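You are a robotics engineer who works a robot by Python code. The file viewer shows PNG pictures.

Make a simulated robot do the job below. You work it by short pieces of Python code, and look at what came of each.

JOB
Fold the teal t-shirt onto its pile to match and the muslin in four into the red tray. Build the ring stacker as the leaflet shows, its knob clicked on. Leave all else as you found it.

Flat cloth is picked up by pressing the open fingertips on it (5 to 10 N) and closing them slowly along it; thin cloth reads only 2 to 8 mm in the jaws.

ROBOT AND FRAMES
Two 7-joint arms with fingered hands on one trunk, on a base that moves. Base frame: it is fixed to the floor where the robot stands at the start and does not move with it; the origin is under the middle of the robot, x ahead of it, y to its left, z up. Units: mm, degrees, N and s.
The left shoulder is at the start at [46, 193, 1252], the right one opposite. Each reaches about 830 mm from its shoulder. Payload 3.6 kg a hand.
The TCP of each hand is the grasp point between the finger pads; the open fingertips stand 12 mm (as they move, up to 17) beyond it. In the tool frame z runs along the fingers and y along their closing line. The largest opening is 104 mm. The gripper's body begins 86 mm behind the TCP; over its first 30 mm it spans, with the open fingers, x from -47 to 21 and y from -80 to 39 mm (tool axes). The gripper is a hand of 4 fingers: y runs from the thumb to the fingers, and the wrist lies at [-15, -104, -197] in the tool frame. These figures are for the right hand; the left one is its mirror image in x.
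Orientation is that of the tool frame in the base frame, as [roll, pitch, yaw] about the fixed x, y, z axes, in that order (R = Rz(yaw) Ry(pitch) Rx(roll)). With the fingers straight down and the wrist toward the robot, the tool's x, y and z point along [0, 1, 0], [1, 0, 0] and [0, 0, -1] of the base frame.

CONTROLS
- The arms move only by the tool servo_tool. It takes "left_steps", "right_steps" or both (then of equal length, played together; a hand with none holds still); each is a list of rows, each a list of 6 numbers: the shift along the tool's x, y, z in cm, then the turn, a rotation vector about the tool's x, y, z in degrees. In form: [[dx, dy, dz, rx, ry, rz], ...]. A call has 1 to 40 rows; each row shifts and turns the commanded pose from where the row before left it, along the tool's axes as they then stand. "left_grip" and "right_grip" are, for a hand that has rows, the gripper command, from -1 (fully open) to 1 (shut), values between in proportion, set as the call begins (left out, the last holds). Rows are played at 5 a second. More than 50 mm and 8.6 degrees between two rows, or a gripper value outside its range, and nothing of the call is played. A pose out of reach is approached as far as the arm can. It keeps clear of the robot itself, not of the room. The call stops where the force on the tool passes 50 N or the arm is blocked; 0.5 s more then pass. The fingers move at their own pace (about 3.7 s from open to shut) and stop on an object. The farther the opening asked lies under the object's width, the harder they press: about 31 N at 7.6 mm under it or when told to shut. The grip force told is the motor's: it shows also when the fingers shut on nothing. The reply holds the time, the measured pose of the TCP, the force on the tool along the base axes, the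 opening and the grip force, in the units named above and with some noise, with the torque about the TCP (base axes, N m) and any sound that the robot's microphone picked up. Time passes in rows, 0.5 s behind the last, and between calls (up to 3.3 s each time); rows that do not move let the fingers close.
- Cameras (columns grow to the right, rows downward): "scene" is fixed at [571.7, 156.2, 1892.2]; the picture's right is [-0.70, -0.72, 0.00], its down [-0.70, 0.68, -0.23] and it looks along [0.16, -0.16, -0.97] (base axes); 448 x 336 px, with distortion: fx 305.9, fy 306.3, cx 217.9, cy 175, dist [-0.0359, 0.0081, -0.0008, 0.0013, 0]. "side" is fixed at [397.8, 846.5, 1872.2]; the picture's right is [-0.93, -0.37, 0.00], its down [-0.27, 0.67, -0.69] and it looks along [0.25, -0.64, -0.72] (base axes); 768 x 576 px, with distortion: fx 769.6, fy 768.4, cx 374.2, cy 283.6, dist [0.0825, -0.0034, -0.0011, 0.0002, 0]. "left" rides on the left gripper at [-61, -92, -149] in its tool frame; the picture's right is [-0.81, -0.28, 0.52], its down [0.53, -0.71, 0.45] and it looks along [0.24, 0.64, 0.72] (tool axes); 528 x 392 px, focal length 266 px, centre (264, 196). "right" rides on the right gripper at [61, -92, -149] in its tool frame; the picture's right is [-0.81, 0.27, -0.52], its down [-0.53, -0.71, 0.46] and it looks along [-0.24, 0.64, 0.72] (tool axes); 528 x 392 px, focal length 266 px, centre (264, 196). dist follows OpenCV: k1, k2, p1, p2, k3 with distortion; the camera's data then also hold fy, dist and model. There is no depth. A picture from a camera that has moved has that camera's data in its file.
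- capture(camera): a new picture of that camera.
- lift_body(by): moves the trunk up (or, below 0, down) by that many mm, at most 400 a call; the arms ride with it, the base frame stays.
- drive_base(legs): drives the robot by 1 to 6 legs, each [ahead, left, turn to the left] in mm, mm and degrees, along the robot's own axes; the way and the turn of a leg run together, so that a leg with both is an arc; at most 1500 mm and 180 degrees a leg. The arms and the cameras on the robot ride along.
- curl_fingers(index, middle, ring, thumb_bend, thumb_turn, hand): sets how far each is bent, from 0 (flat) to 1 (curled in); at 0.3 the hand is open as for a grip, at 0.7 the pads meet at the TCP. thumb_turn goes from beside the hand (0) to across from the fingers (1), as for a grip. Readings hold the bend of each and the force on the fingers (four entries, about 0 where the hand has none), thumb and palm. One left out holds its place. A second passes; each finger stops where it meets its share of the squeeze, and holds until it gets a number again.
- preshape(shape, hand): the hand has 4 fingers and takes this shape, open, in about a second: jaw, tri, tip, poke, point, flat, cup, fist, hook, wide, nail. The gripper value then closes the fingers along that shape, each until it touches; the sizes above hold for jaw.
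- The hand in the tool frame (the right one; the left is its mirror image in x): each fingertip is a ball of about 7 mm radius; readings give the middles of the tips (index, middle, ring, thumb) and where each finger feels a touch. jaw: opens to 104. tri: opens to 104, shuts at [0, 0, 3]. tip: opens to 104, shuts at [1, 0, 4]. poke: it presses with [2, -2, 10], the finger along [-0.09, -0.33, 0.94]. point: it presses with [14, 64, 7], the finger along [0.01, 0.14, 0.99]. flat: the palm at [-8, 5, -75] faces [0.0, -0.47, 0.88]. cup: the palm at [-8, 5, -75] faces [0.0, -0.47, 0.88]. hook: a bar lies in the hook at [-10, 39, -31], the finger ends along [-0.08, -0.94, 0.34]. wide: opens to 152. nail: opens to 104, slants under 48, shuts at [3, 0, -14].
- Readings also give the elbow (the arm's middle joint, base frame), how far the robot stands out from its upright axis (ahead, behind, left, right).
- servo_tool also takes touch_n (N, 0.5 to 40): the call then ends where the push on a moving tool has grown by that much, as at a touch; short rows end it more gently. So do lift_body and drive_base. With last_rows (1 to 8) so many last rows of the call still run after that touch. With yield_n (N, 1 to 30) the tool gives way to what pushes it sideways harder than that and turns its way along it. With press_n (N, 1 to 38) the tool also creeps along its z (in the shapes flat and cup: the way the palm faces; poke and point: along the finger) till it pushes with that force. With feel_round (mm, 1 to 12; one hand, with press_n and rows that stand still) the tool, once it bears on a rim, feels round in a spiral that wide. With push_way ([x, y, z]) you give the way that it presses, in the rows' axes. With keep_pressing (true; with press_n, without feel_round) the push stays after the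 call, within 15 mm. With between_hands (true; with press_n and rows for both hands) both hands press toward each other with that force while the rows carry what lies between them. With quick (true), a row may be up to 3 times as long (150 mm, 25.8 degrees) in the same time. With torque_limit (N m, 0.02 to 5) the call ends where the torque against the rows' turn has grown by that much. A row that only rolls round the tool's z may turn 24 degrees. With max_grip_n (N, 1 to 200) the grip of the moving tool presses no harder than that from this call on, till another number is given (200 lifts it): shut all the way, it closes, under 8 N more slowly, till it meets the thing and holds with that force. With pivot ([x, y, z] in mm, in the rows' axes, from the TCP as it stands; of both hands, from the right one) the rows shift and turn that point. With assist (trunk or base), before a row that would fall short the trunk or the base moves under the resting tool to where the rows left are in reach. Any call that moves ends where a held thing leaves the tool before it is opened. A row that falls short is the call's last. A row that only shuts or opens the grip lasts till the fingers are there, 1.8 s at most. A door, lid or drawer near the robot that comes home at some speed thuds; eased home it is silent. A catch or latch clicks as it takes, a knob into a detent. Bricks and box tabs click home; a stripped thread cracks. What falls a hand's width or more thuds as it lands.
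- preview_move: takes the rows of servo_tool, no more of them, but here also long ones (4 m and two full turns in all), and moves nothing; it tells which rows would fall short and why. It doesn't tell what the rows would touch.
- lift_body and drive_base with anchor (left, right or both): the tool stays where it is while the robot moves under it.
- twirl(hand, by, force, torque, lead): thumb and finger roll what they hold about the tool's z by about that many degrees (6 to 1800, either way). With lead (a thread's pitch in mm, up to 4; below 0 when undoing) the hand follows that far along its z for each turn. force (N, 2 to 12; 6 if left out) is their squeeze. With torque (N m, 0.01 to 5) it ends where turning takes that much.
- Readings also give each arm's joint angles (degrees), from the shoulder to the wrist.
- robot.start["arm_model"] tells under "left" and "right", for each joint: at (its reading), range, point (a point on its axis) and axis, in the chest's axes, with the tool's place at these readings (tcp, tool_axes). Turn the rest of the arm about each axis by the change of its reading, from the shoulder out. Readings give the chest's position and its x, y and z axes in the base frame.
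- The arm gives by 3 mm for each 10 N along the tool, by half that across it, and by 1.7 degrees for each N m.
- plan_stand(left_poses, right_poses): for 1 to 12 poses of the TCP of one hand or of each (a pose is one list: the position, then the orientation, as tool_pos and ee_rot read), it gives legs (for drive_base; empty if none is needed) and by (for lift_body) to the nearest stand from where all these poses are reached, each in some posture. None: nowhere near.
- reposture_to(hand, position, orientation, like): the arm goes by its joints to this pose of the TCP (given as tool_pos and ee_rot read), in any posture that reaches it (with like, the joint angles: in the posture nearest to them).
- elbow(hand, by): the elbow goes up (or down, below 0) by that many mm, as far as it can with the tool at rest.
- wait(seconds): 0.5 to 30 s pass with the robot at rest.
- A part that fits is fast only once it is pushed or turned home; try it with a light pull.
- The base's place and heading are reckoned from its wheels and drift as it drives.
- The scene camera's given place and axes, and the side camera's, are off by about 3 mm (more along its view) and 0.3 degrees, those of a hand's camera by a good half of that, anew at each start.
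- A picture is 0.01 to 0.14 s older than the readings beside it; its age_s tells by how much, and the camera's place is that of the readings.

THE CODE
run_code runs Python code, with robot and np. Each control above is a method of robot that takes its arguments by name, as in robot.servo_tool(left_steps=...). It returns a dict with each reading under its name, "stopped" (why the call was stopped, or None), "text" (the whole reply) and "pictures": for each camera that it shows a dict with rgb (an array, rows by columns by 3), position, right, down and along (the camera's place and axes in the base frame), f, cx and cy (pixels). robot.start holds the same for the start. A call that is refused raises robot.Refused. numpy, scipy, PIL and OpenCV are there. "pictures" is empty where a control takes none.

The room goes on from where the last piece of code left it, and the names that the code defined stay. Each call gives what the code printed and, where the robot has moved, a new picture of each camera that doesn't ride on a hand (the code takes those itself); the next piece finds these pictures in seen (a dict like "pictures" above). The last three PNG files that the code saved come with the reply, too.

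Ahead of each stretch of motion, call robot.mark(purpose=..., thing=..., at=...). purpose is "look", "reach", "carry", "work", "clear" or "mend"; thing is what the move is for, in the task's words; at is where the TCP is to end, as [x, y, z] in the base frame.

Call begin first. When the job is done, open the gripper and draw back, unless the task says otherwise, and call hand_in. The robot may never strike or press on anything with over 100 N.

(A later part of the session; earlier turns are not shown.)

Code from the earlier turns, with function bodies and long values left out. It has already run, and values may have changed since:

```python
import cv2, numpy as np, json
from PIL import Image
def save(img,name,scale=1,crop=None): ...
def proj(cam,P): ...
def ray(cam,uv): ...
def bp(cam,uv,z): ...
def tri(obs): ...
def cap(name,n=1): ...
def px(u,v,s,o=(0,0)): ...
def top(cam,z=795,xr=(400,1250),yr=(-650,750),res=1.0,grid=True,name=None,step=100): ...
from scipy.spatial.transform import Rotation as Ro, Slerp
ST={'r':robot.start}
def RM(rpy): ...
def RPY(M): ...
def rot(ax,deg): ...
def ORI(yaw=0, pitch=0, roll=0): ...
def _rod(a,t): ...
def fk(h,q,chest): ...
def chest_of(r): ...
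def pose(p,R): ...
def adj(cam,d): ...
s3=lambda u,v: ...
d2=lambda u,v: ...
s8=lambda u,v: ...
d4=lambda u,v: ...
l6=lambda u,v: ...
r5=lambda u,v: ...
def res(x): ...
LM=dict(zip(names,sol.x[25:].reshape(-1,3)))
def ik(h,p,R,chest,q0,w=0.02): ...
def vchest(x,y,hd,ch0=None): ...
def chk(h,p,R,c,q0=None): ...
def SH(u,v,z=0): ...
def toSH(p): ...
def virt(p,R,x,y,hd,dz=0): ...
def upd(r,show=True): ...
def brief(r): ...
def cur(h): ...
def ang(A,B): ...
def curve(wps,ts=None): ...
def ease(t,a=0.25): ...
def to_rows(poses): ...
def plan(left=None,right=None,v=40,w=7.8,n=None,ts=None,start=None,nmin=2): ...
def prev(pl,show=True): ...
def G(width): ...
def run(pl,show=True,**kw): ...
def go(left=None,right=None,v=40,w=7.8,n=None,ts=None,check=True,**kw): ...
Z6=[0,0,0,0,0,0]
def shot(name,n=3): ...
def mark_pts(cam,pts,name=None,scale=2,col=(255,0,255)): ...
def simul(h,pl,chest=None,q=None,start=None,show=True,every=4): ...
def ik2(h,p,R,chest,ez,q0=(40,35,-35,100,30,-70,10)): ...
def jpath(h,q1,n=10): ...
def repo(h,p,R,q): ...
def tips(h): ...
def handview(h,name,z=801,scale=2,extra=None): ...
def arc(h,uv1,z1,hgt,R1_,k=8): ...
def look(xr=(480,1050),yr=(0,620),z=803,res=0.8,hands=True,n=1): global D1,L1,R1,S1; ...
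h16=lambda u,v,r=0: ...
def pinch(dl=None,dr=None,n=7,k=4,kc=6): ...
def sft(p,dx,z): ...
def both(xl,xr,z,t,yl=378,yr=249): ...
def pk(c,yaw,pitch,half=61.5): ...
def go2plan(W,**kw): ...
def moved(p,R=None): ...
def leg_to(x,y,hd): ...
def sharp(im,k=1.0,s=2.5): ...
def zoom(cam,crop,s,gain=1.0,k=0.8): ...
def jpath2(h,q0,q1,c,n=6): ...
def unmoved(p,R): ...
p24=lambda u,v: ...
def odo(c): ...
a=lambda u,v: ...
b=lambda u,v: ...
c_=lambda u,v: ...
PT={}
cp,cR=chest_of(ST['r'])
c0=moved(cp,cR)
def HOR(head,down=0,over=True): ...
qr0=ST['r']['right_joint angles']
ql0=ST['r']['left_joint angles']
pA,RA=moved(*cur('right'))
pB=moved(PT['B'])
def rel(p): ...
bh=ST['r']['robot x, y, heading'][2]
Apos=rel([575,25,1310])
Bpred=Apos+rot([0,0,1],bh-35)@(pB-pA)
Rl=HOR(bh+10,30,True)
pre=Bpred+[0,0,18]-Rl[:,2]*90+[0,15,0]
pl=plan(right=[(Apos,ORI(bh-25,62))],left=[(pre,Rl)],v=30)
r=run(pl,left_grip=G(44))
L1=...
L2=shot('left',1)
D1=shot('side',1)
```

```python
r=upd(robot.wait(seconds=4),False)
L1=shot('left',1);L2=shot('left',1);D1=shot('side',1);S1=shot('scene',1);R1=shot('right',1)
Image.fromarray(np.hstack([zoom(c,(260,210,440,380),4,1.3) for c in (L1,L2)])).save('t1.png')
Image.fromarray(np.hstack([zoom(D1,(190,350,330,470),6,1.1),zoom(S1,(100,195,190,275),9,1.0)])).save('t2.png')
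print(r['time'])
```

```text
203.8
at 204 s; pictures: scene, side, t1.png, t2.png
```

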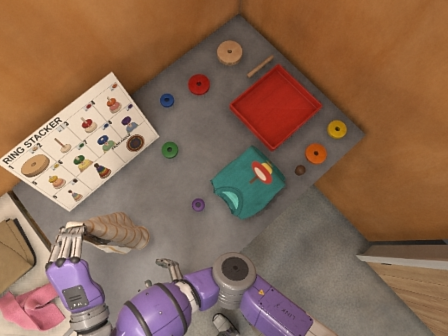

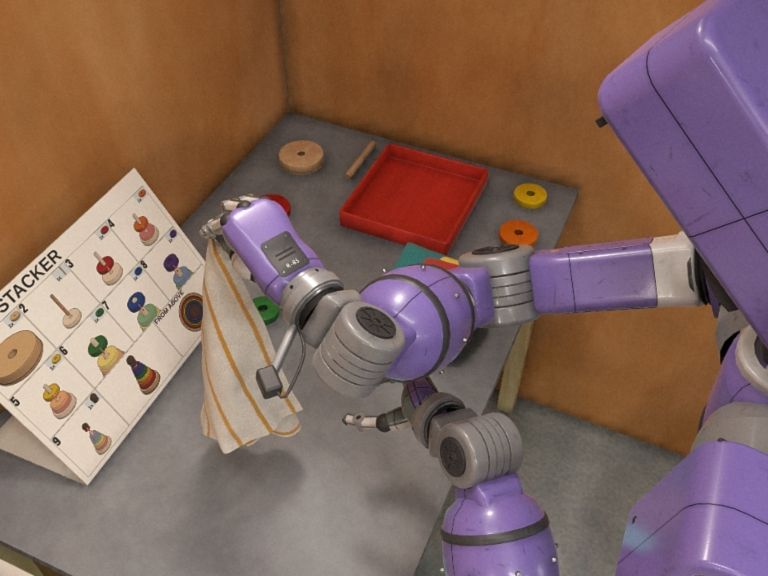

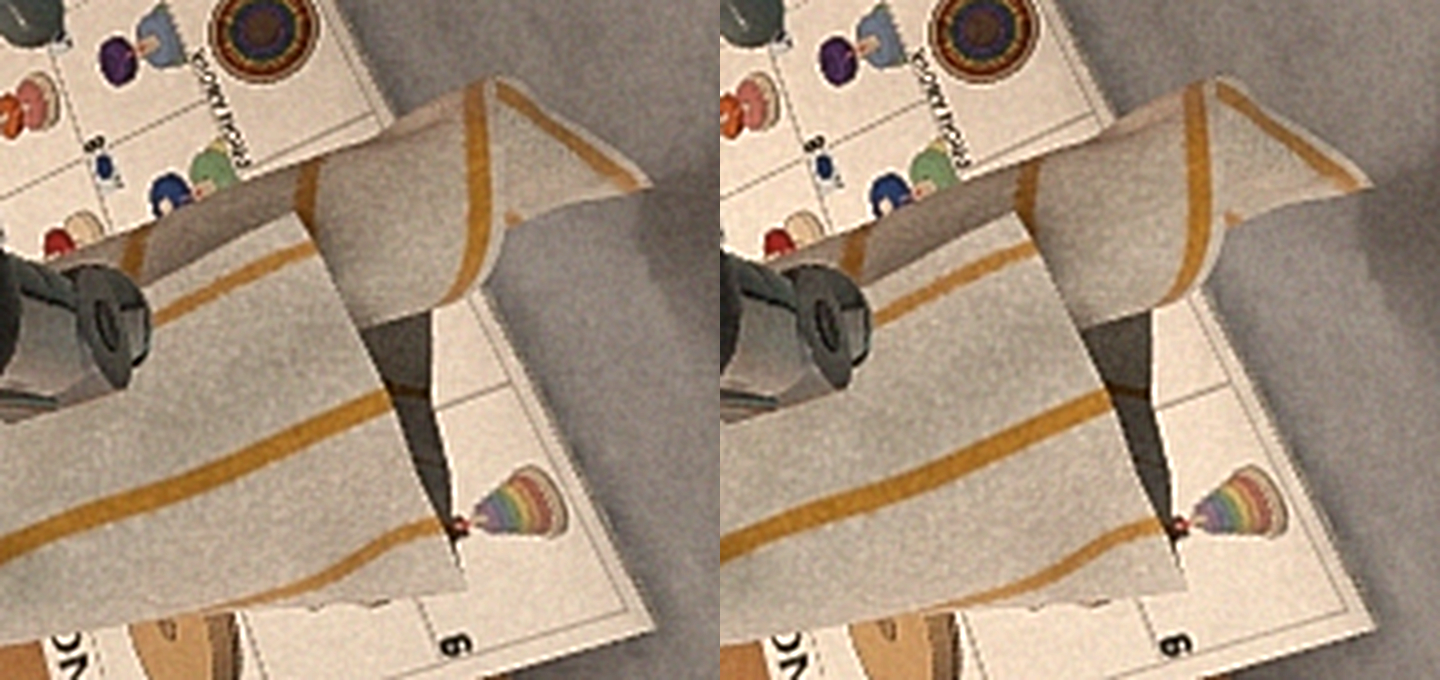

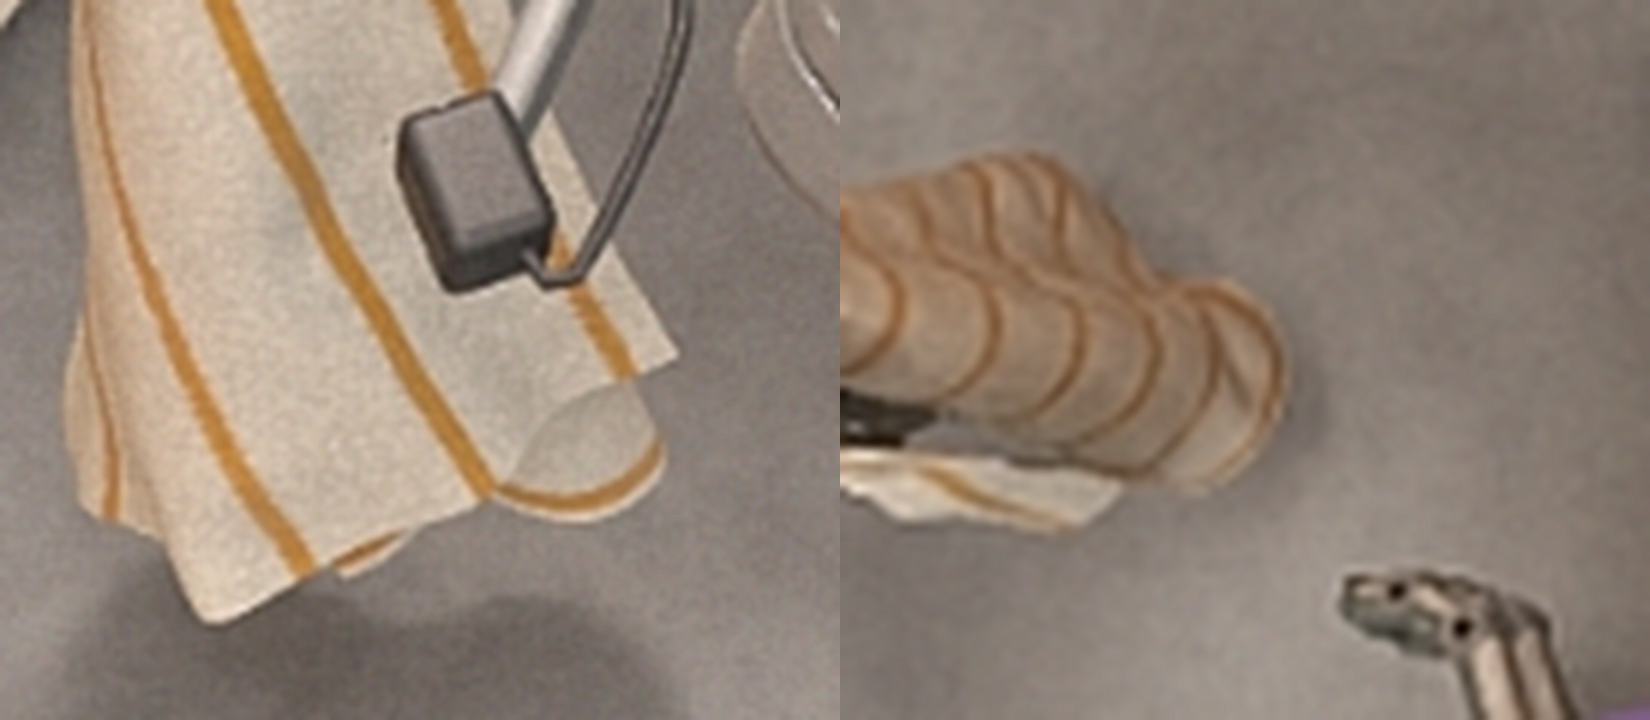

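```python
for n,uv in [('purple',p24(907,250)),('green',p24(795,402)),('lfBR',p24(858,577)),('lfBL',p24(1017,881))]: print(n,(bp(L2,uv,LM[n][2])-LM[n]).round(1))
a=lambda u,v:px(u,v,4,(260,210));b=lambda u,v:px(u,v,6,(190,350));c_=lambda u,v:px(u-840,v,9,(100,195))
for off in ([2.5,6.5,0],[0,4,0],[4,10,0]):
  OFF=np.array(off);Do,So=odo(D1),odo(S1);print(off)
  for n,o in {'B':[(L2,a(296,212)),(Do,b(680,355))],'s1':[(L2,a(314,246)),(Do,b(626,378))],'s2':[(L2,a(391,398)),(Do,b(487,495))],'s3':[(L2,a(442,524)),(Do,b(303,575))],'fold':[(L2,a(467,592)),(Do,b(215,625))],'C':[(L2,a(652,185)),(Do,b(343,578))]}.items():
    PT[n],e=tri(o);print('  ',n,PT[n],e,'scene px',((proj(So,PT[n])[0]-[100,195]+.5)*9+[840,0]).round())
print('thumb',tips('left')[3],((proj(Do,tips('left')[3])[0])*2).round(),'idx',((proj(So,tips('left'))-[100,195]+.5)*9+[840,0]).round())
for z in (945,):
    print('bulge',bp(So,[c_(1290,370),c_(1240,280),c_(1200,495),c_(1160,285)],z).round())
```

```text
purple [-1.   4.8  0. ]
green [-0.5  4.6  0. ]
lfBR [ 12.4 171.6   0. ]
lfBL [5.  7.5 0. ]
[2.5, 6.5, 0]
   B [715.  321.7 986.6] [0.8 0.8] scene px [1226.  492.]
   s1 [725.6 328.6 981.9] [1.2 1.2] scene px [1191.  483.]
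   s2 [744.  364.5 973.6] [0.6 0.6] scene px [1077.  520.]
   s3 [776.9 393.1 963.3] [0.5 0.5] scene px [956. 508.]
   fold [790.7 409.5 959.7] [0.8 0.8] scene px [895. 512.]
   C [826.9 317.  818.5] [0.5 0.5] scene px [1146.  265.]
[0, 4, 0]
   B [711.8 321.6 988.3] [0.4 0.4] scene px [1220.  499.]
   s1 [722.3 328.5 983.6] [0.1 0.1] scene px [1186.  490.]
   s2 [740.6 364.1 975.4] [0.3 0.3] scene px [1073.  527.]
   s3 [773.4 392.4 965.1] [0.3 0.3] scene px [952. 514.]
   fold [787.1 408.7 961.5] [0. 0.] scene px [891. 518.]
   C [822.7 317.2 822. ] [0.4 0.4] scene px [1142.  272.]
[4, 10, 0]
   B [717.3 322.4 985. ] [2.3 2.3] scene px [1232.  484.]
   s1 [727.9 329.4 980.3] [2.8 2.8] scene px [1197.  475.]
   s2 [746.6 365.5 971.9] [2.1 2.1] scene px [1083.  512.]
   s3 [779.7 394.2 961.6] [1.9 1.9] scene px [960. 499.]
   fold [793.5 410.8 958. ] [2.1 2.1] scene px [899. 504.]
   C [830.2 317.4 815.3] [1.8 1.8] scene px [1152.  257.]
thumb [ 628.80642275  352.27922082 1055.28012335] [707. 830.] idx [[1439.  625.]
 [1408.  609.]
 [1385.  596.]
 [1300.  785.]]
bulge [[738. 290. 945.]
 [772. 282. 945.]
 [728. 339. 945.]
 [790. 303. 945.]]
at 204 s; pictures: none, as the robot has not moved
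```

```python
Rl=HOR(13,30,True);P=np.array([729,331,1000.]);tc=P-Rl[:,2]*3.5
r=go(left=[(tc-Rl[:,2]*40,Rl),(tc,Rl)],v=18,left_grip=G(30))
print(tips('left').round())
L2=shot('left',1);D1=shot('side',1);S1=shot('scene',1)
Image.fromarray(zoom(L2,(200,160,400,350),5,1.3)).save('t1.png')
Image.fromarray(np.hstack([zoom(D1,(220,350,360,470),6,1.1),zoom(S1,(100,195,190,275),9,1.0)])).save('t2.png')
```

```text
t 206.1 stopped: None
  l [726.3, 330.2, 1001.5] [179.6, -59.9, 13.1] F [-1.9, -2.7, 0.1] w 30.2 gf 0.1 q [28, 13, -37, 108, 2, -51, -50] elb [345.0, 585.0, 1020.0]
  r [781.4, 344.9, 1310.1] [117.9, 0.0, 62.4] F [1.0, -0.4, 0.1] w 0.0 gf 25.1 q [74, -4, -61, 90, -44, -99, 60] elb [496.0, 186.0, 1188.1]
  * left joints allow a turn about the tool's z of : [30.0, -20.0]
[[ 732.  309.  994.]
 [ 740.  311. 1009.]
 [ 745.  311. 1026.]
 [ 724.  352. 1000.]]
at 208 s; pictures: scene, side, t1.png, t2.png
```

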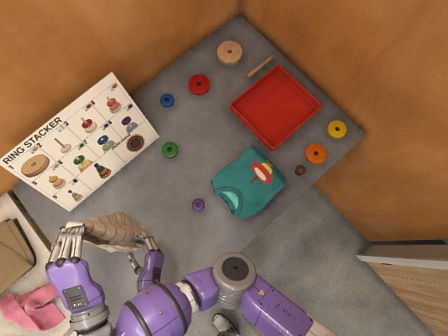

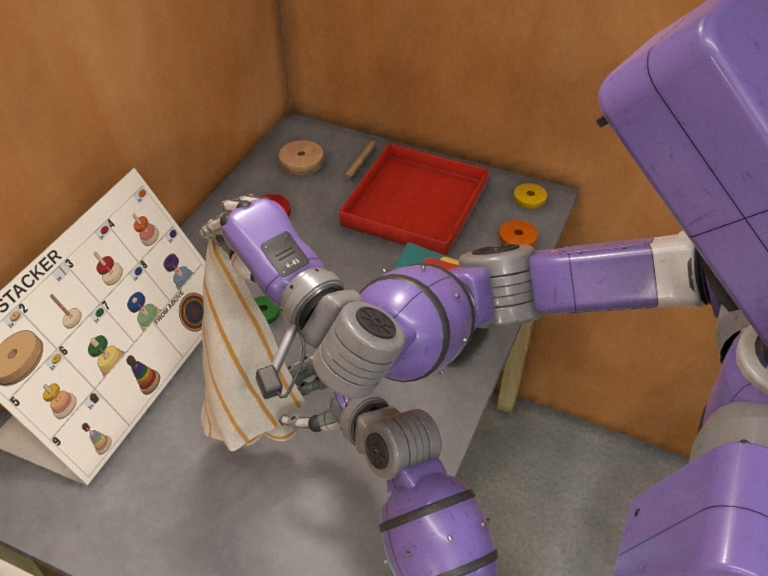

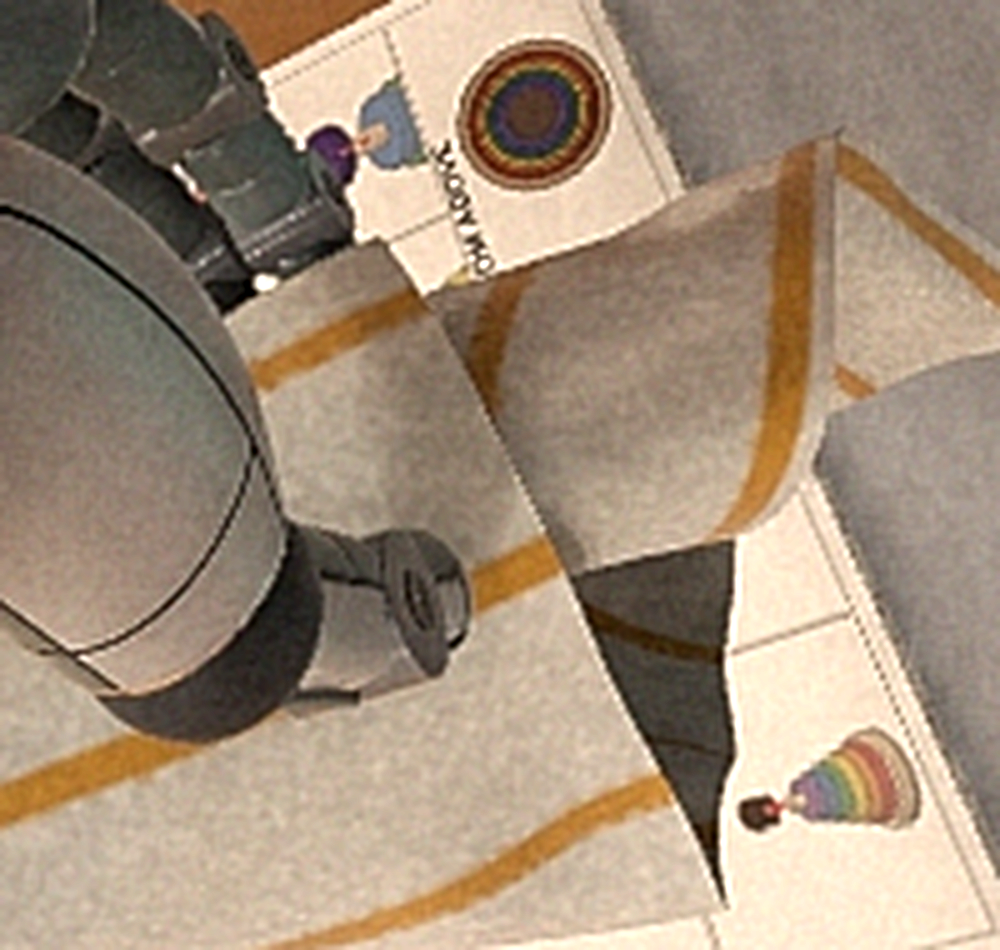

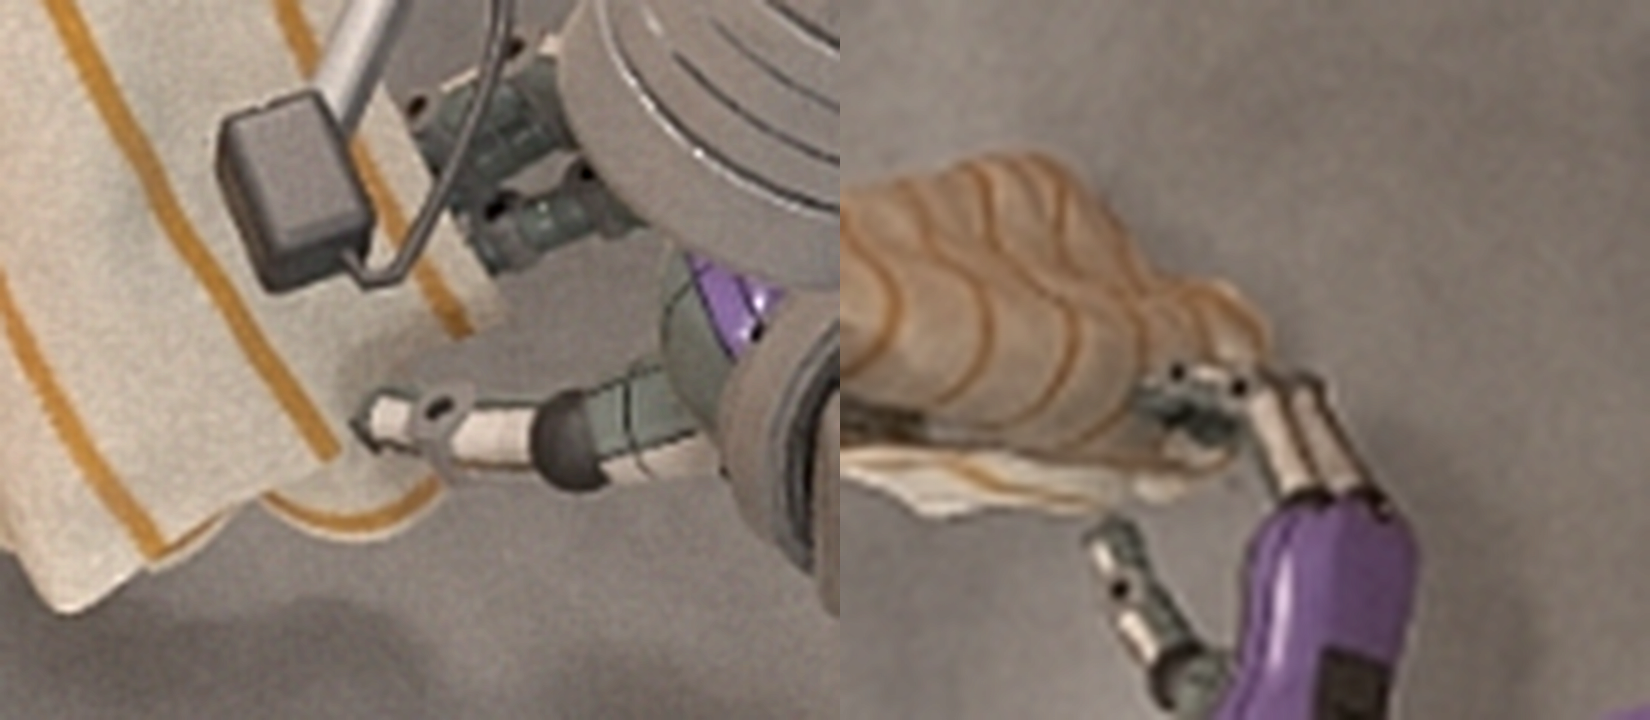

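```python
OFF=np.array([0,4,0.]);Do=odo(D1);p,R=cur('left')
a=lambda u,v:px(u,v,5,(200,160));b=lambda u,v:px(u,v,6,(220,350))
for n,o in {'B':[(L2,a(383,238)),(Do,b(510,312))],'s1':[(L2,a(426,303)),(Do,b(462,334))],'s2':[(L2,a(553,552)),(Do,b(330,458))]}.items():
    q,e=tri(o);print(n,q,e,'tool',(R.T@(q-p)).round(1))
print('A dir tool',(R.T@(cur('right')[0]-p)).round())
```

```text
B [714.3 308.5 989. ] [1.4 1.4] tool [-19.1  18.5  -8. ]
s1 [723.8 315.4 984.2] [1.1 1.1] tool [-17.9  13.8   3.8]
s2 [740.9 350.7 974.6] [1.6 1.6] tool [-13.8 -16.9  29.7]
A dir tool [ 296.   -1. -105.]
at 208 s; pictures: none, as the robot has not moved
```

```python
r=upd(robot.servo_tool(left_steps=[Z6]*5,left_grip=1,max_grip_n=25));print(r['left_fingertips'])
p,R=cur('left')
robot.mark(purpose='work',thing='muslin (spread it between the hands)',at=[690,500,1200])
r=go(left=[(p+[-35,15,12],R),(p+[-60,60,35],R)],v=18);print(r['left_fingertips'])
L2=shot('left',1);save(L2,'l.png',2)
```

```text
t 210.8 stopped: None
  l [726.0, 330.1, 1001.6] [179.6, -59.9, 13.1] F [-1.8, -2.7, 0.1] w 0.0 gf 24.8 q [28, 13, -37, 109, 2, -51, -50] elb [345.0, 585.0, 1020.0]
  r [781.4, 344.8, 1310.0] [118.0, 0.0, 62.4] F [1.1, -0.4, -0.1] w 0.0 gf 25.0 q [74, -4, -61, 90, -44, -99, 60] elb [496.0, 186.0, 1188.1]
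  * left_mean force : [-2.0, -2.73, 0.16]
  * right_mean force : [1.15, -0.29, -0.09]
  * left joints allow a turn about the tool's z of : [30.0, -20.0]
[[-6.1, 4.3, 4.8], [13.4, 0.2, 4.8], [27.7, -0.5, -0.2], [0.3, -3.5, 3.8]]
t 212.9 stopped: None
  l [665.7, 389.3, 1036.4] [179.6, -59.8, 13.1] F [-2.1, -2.7, 0.2] w 0.0 gf 25.0 q [20, 24, -32, 129, 7, -58, -48] elb [306.0, 647.0, 1023.0]
  r [781.4, 344.7, 1310.0] [118.0, 0.0, 62.4] F [1.3, -0.3, 0.1] w 0.0 gf 25.0 q [74, -4, -61, 90, -44, -99, 60] elb [496.0, 186.0, 1188.1]
  * left joints allow a turn about the tool's z of : [40.0, -30.0]
[[-6.1, 4.3, 4.8], [13.4, 0.2, 4.8], [27.7, -0.5, -0.2], [0.3, -3.5, 3.8]]
at 214 s; pictures: scene, side, l.png
```

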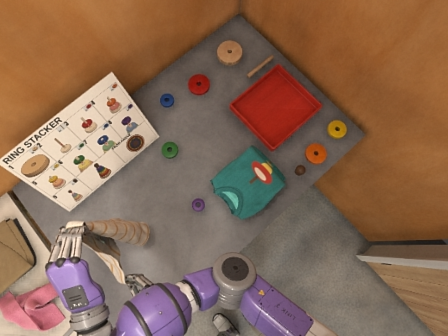

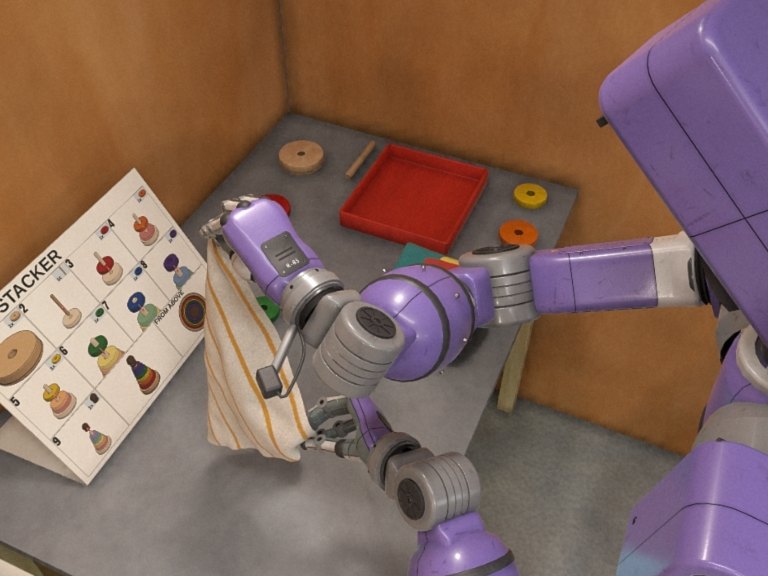

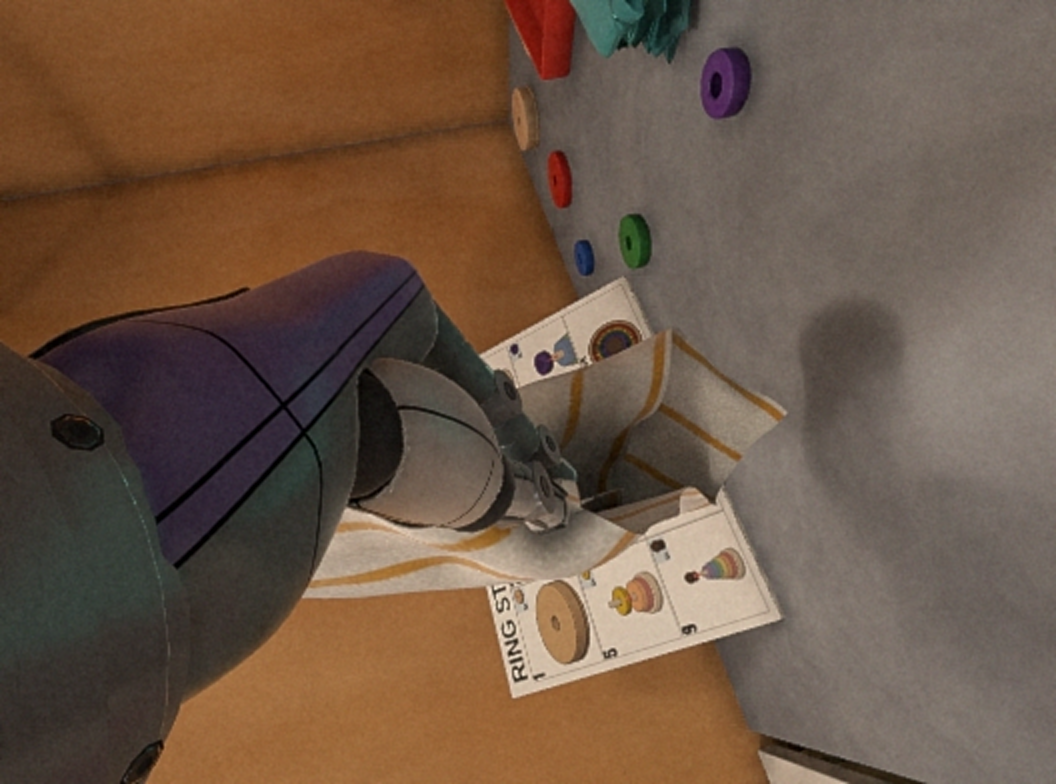

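```python
def LO(p,yaw=-95): return rot([0,1,0],-p)@ORI(yaw)
def RO(p,yaw=10): return rot([0,1,0],-p)@ORI(yaw)
WL=[([670,455,1100],LO(60,-88)),([672,492,1170],LO(60)),([670,495,1215],LO(60))]
WR=[([735,280,1290],ORI(-12,60)),([690,218,1245],RO(58,5)),([670,200,1215],RO(55))]
pl=plan(WL,WR,v=24,ts=[0,4,8,10.5])
def maxsep(pl):
    P={h:list(cur(h)) for h in ('left','right')};m=0
    for i in range(len(pl['left_steps'])):
        for h in P:
            row=pl[h+'_steps'][i];P[h][0]=P[h][0]+P[h][1]@np.array(row[:3])*10;P[h][1]=P[h][1]@Ro.from_rotvec(np.radians(row[3:])).as_matrix()
        m=max(m,np.linalg.norm(P['left'][0]-P['right'][0]))
    return m
ok=prev(pl);print(maxsep(pl));simul('left',pl,every=20);simul('right',pl,every=20)
if ok and maxsep(pl)<305:
    r=run(pl);print(r['left_fingertips'],r['right_fingertips']);look(xr=(480,1030),yr=(60,640),res=0.8,z=802)
```

```text
rows 14 every row is in reach
298.258563533579
l 0 [ 666.  392. 1039.] [ 20.  25. -32. 129.   8. -58. -48.] 0.0 [ 307.  651. 1025.]
l 13 [ 670.  495. 1215.] [ 45.  57. -17. 133.  67. -62. -59.] 0.0 [ 361.  789. 1178.]
r 0 [ 780.  342. 1310.] [ 74.  -3. -61.  91. -43. -99.  59.] 0.0 [ 495.  181. 1186.]
r 13 [ 670.  200. 1215.] [ 49.  52. -49. 142. -14. -68.  61.] 0.0 [ 345.  -87. 1156.]
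t 217.7 stopped: None
  l [667.7, 492.8, 1215.8] [-170.4, -59.9, -11.0] F [-2.5, -11.3, -0.5] w 0.0 gf 25.3 q [45, 58, -18, 133, 67, -62, -58] elb [361.0, 790.0, 1180.0]
  r [668.0, 203.6, 1215.4] [125.5, 7.9, 96.1] F [1.1, 7.4, 1.5] w 0.0 gf 25.0 q [50, 52, -50, 142, -14, -69, 61] elb [347.0, -87.0, 1158.0]
  * left joints allow a turn about the tool's z of : [220.0, -60.0]
  * right joints allow a turn about the tool's z of : [110.0, -300.0]
[[-6.1, 4.3, 4.8], [13.4, 0.2, 4.8], [29.5, 4.5, 2.0], [0.3, -3.5, 3.8]] [[7.8, 5.3, 5.1], [-12.0, -4.2, 1.8], [-27.2, 0.1, 1.0], [-1.8, 3.1, 1.8]]
at 220 s; pictures: scene, side, t1.png, h.png
```

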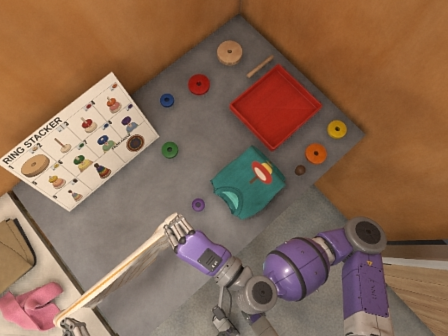

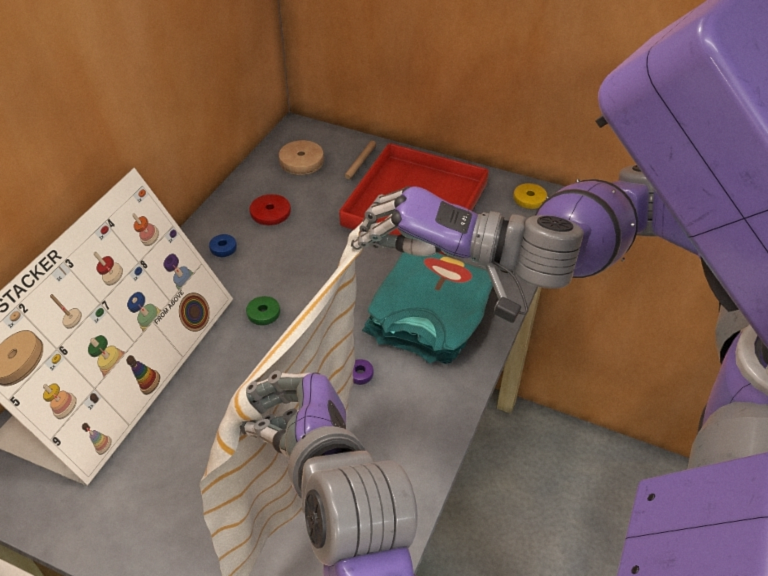

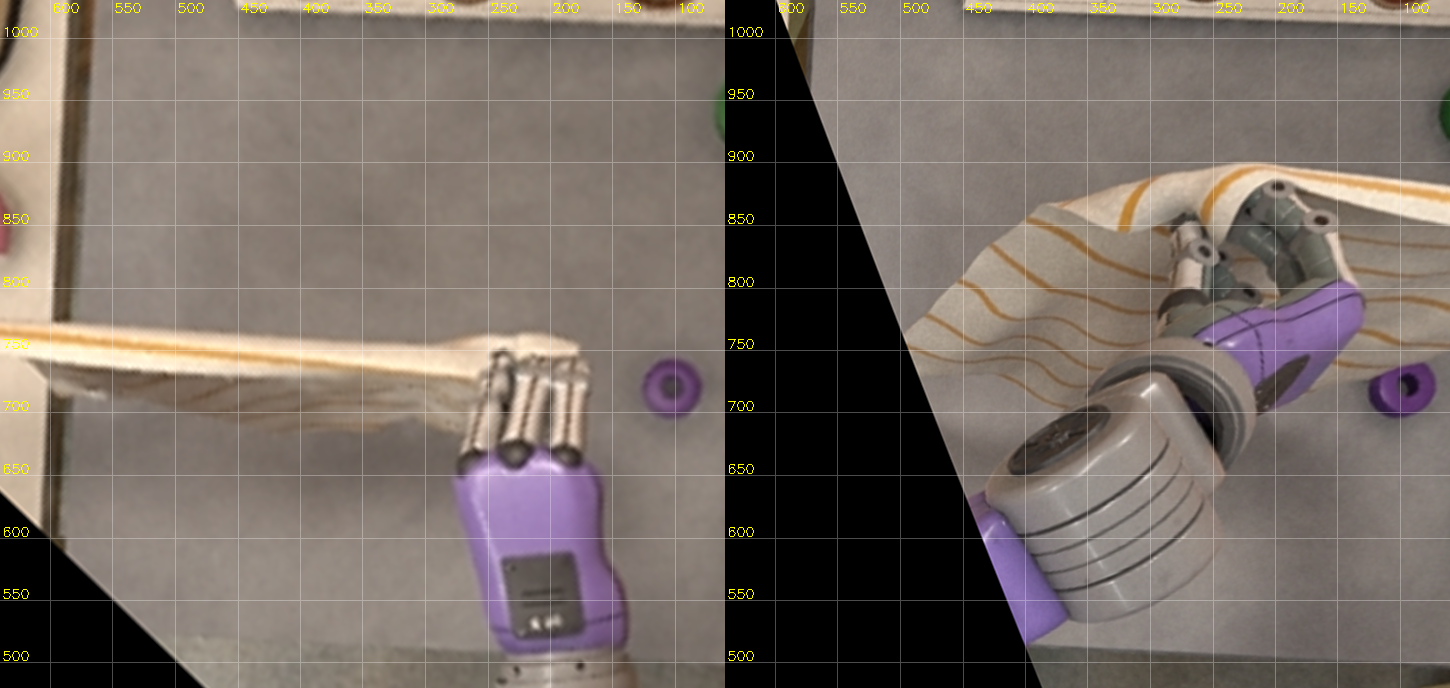

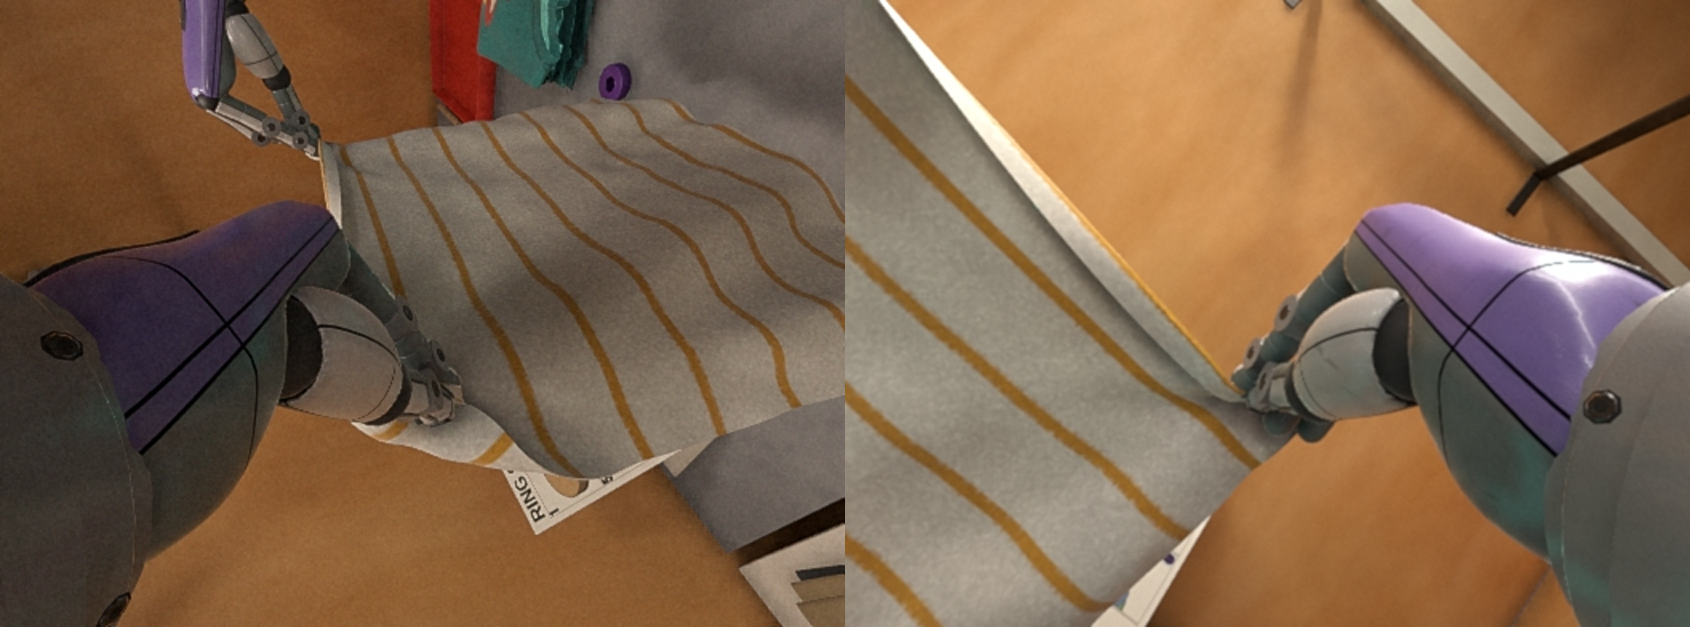

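```python
stt={'left':(np.array([670,495,1215.]),LO(60)),'right':(np.array([670,200,1215.]),RO(55))}
pl=plan([([678,482,1195],LO(60))],[([672,200,1195],RO(55))],v=12,start=stt)
robot.mark(purpose='work',thing='muslin (lay it down and fold it in half)',at=[585,185,828])
if prev(pl):
    r=run(pl)
    r=upd(robot.drive_base(legs=[leg_to(105,332,-2.5)]));print(r['robot x, y, heading'])
    look(xr=(400,900),yr=(60,640),res=0.8,z=802)
```

```text
rows 3 every row is in reach
t 220.6 stopped: None
  l [676.5, 480.8, 1195.8] [-170.6, -59.8, -10.5] F [-2.2, -6.6, -0.2] w 0.0 gf 25.4 q [44, 55, -21, 132, 62, -61, -58] elb [366.0, 780.0, 1166.0]
  r [671.1, 201.5, 1195.3] [125.5, 8.1, 95.9] F [0.9, 2.9, 0.7] w 0.0 gf 25.3 q [47, 52, -51, 141, -18, -66, 63] elb [338.0, -86.0, 1149.0]
  * left joints allow a turn about the tool's z of : [220.0, -80.0]
  * right joints allow a turn about the tool's z of : [120.0, -300.0]
t 222.8 stopped: None
  l [578.1, 466.1, 1195.5] [-170.7, -59.8, -10.4] F [-2.1, -6.5, -0.1] w 0.0 gf 25.2 q [44, 55, -21, 133, 62, -61, -58] elb [267.0, 765.0, 1166.0]
  r [573.6, 186.5, 1194.3] [125.6, 8.1, 96.0] F [0.9, 2.7, 0.6] w 0.0 gf 25.1 q [47, 52, -51, 141, -18, -66, 63] elb [240.0, -102.0, 1149.0]
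[105.9, 328.1, -2.8]
at 226 s; pictures: scene, side, t1.png, h.png
```

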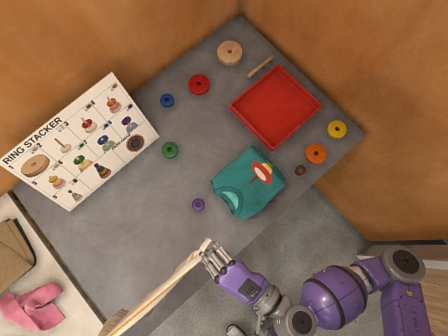

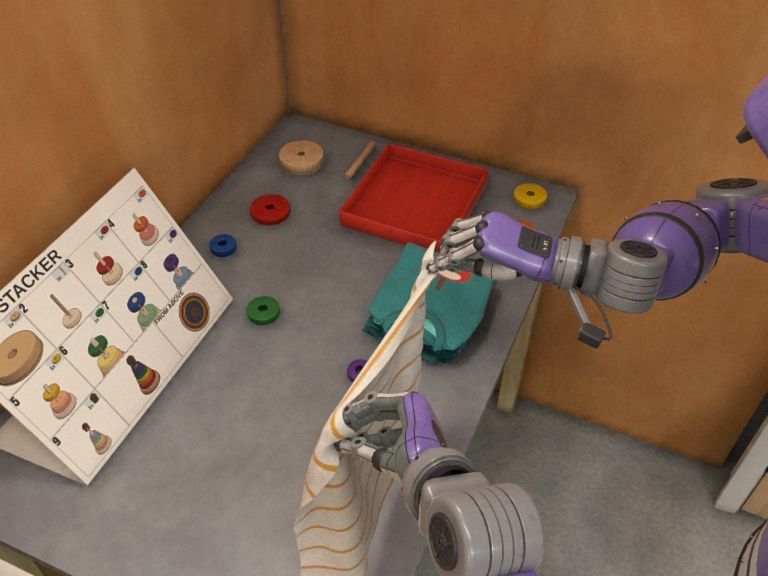

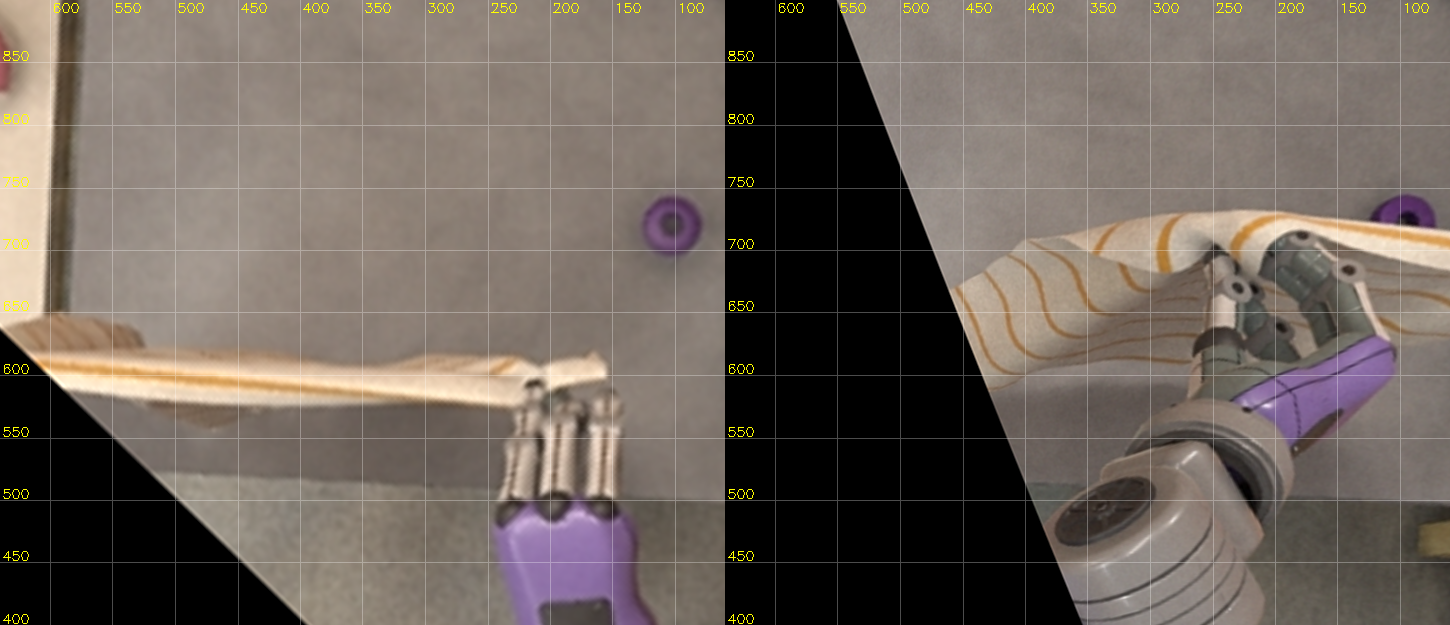

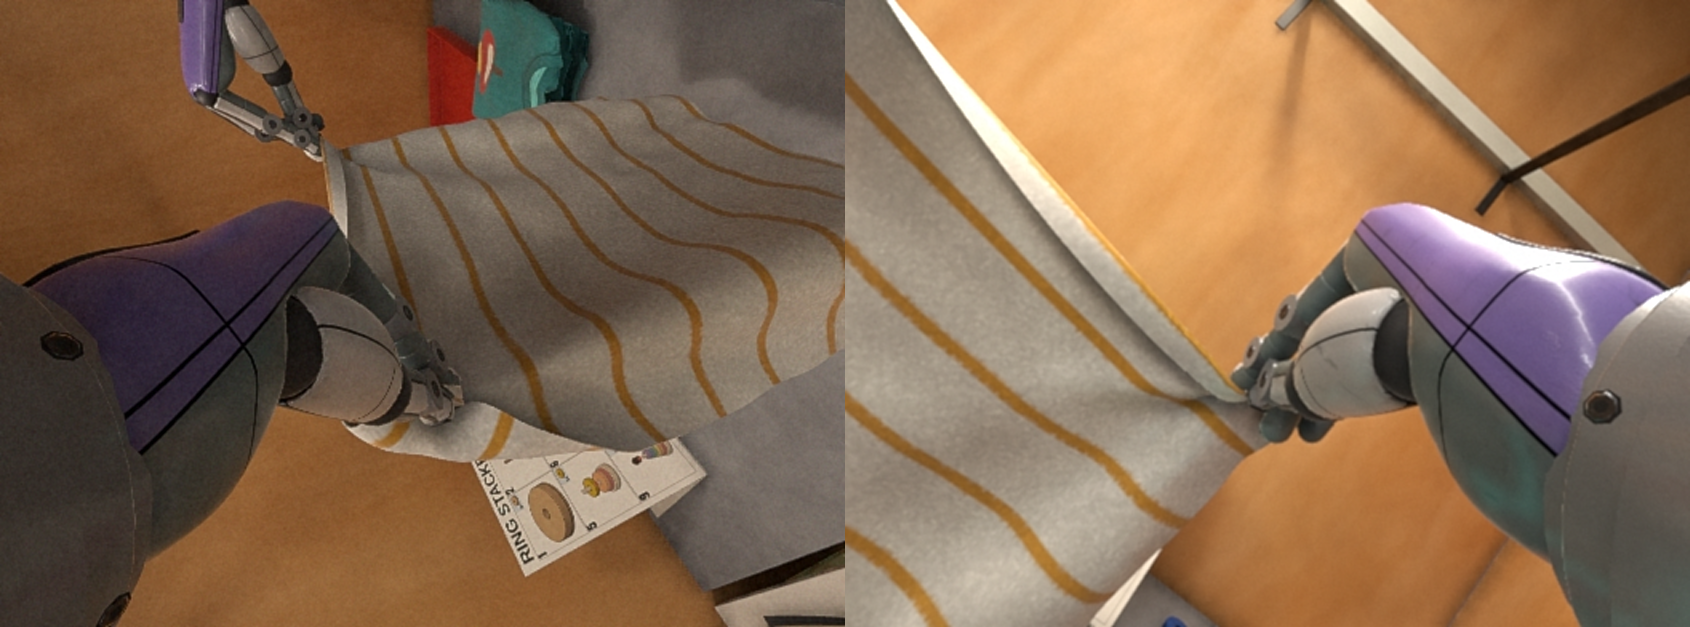

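```python
print(cur('left'), cur('right'))
print(ST['r'].keys())
```

```text
(array([ 578.1,  466.1, 1195.5]), array([[ 0.49475607, -0.04077081,  0.86807498],
       [-0.09080473, -0.99585626,  0.00498151],
       [ 0.8642748 , -0.08128995, -0.49640811]])) (array([ 573.6,  186.5, 1194.3]), array([[-0.10348565,  0.56695854,  0.81722013],
       [ 0.9846002 ,  0.17478771,  0.00341965],
       [-0.14090123,  0.80498899, -0.57631551]]))
dict_keys(['stopped', 'text', 'time', 'left_tool_pos', 'left_ee_rot', 'left_wrist_force', 'left_torque', 'left_gripper_width', 'left_finger_force', 'left_shape', 'left_bend', 'left_finger forces', 'left_fingertips', 'left_joint angles', 'left_elbow', 'right_tool_pos', 'right_ee_rot', 'right_wrist_force', 'right_torque', 'right_gripper_width', 'right_finger_force', 'right_shape', 'right_bend', 'right_finger forces', 'right_fingertips', 'right_joint angles', 'right_elbow', 'trunk travel left (down, up)', 'robot x, y, heading', 'stands out', 'chest position', 'chest axes', 'pictures', 'arm_model', "left joints allow a turn about the tool's z of", "right joints allow a turn about the tool's z of", 'left_mean force', 'right_mean force'])
at 226 s; pictures: none, as the robot has not moved
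```

```python
look(xr=(450,1250),yr=(-600,620),res=1.3)
Image.fromarray(cv2.resize(D1['rgb'],None,fx=1.6,fy=1.6,interpolation=cv2.INTER_CUBIC)).save('d.png')
print(ST['r']['text'])
```

```text
time: 222.8
left_tool_pos: [578.1, 466.1, 1195.5]
left_ee_rot: [-170.7, -59.8, -10.4]
left_wrist_force: [-2.1, -6.5, -0.1]
left_torque: [0.43, -0.15, 0.41]
left_gripper_width: 0.0
left_finger_force: 25.2
left_shape: jaw
left_bend: [0.68, 0.71, 0.72, 0.7, 1.0]
left_finger forces: [0.0, 0.0, 0.1, 0.0, 0.0, 0.0]
left_fingertips: [[-6.1, 4.3, 4.8], [12.9, 0.3, 3.2], [26.9, 0.3, 0.3], [0.3, -3.5, 3.8]]
left_joint angles: [44.3, 55.0, -21.3, 132.6, 61.8, -60.9, -57.9]
left_elbow: [267.0, 765.0, 1166.0]
right_tool_pos: [573.6, 186.5, 1194.3]
right_ee_rot: [125.6, 8.1, 96.0]
right_wrist_force: [0.9, 2.7, 0.6]
right_torque: [0.02, 0.07, 0.14]
right_gripper_width: 0.0
right_finger_force: 25.1
right_shape: jaw
right_bend: [0.66, 0.75, 0.72, 0.7, 1.0]
right_finger forces: [0.0, 0.0, 0.0, 0.0, 0.1, 0.1]
right_fingertips: [[8.1, 6.6, 5.3], [-10.3, -8.6, -1.8], [-27.2, 0.1, 1.0], [-1.0, 4.4, 2.2]]
right_joint angles: [46.6, 52.2, -51.3, 140.7, -18.0, -65.9, 62.9]
right_elbow: [240.0, -102.0, 1149.0]
trunk travel left (down, up): [-526.0, 10.0]
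robot x, y, heading: [105.9, 328.1, -2.8]
stands out: [490.0, 260.0, 520.0, 500.0]
chest position: [98.8, 329.8, 1307.8]
chest axes: [[0.9857, -0.0431, -0.1629], [0.0437, 0.999, -0.0001], [0.1627, -0.007, 0.9866]]
at 227 s; pictures: t1.png, h.png, d.png
```

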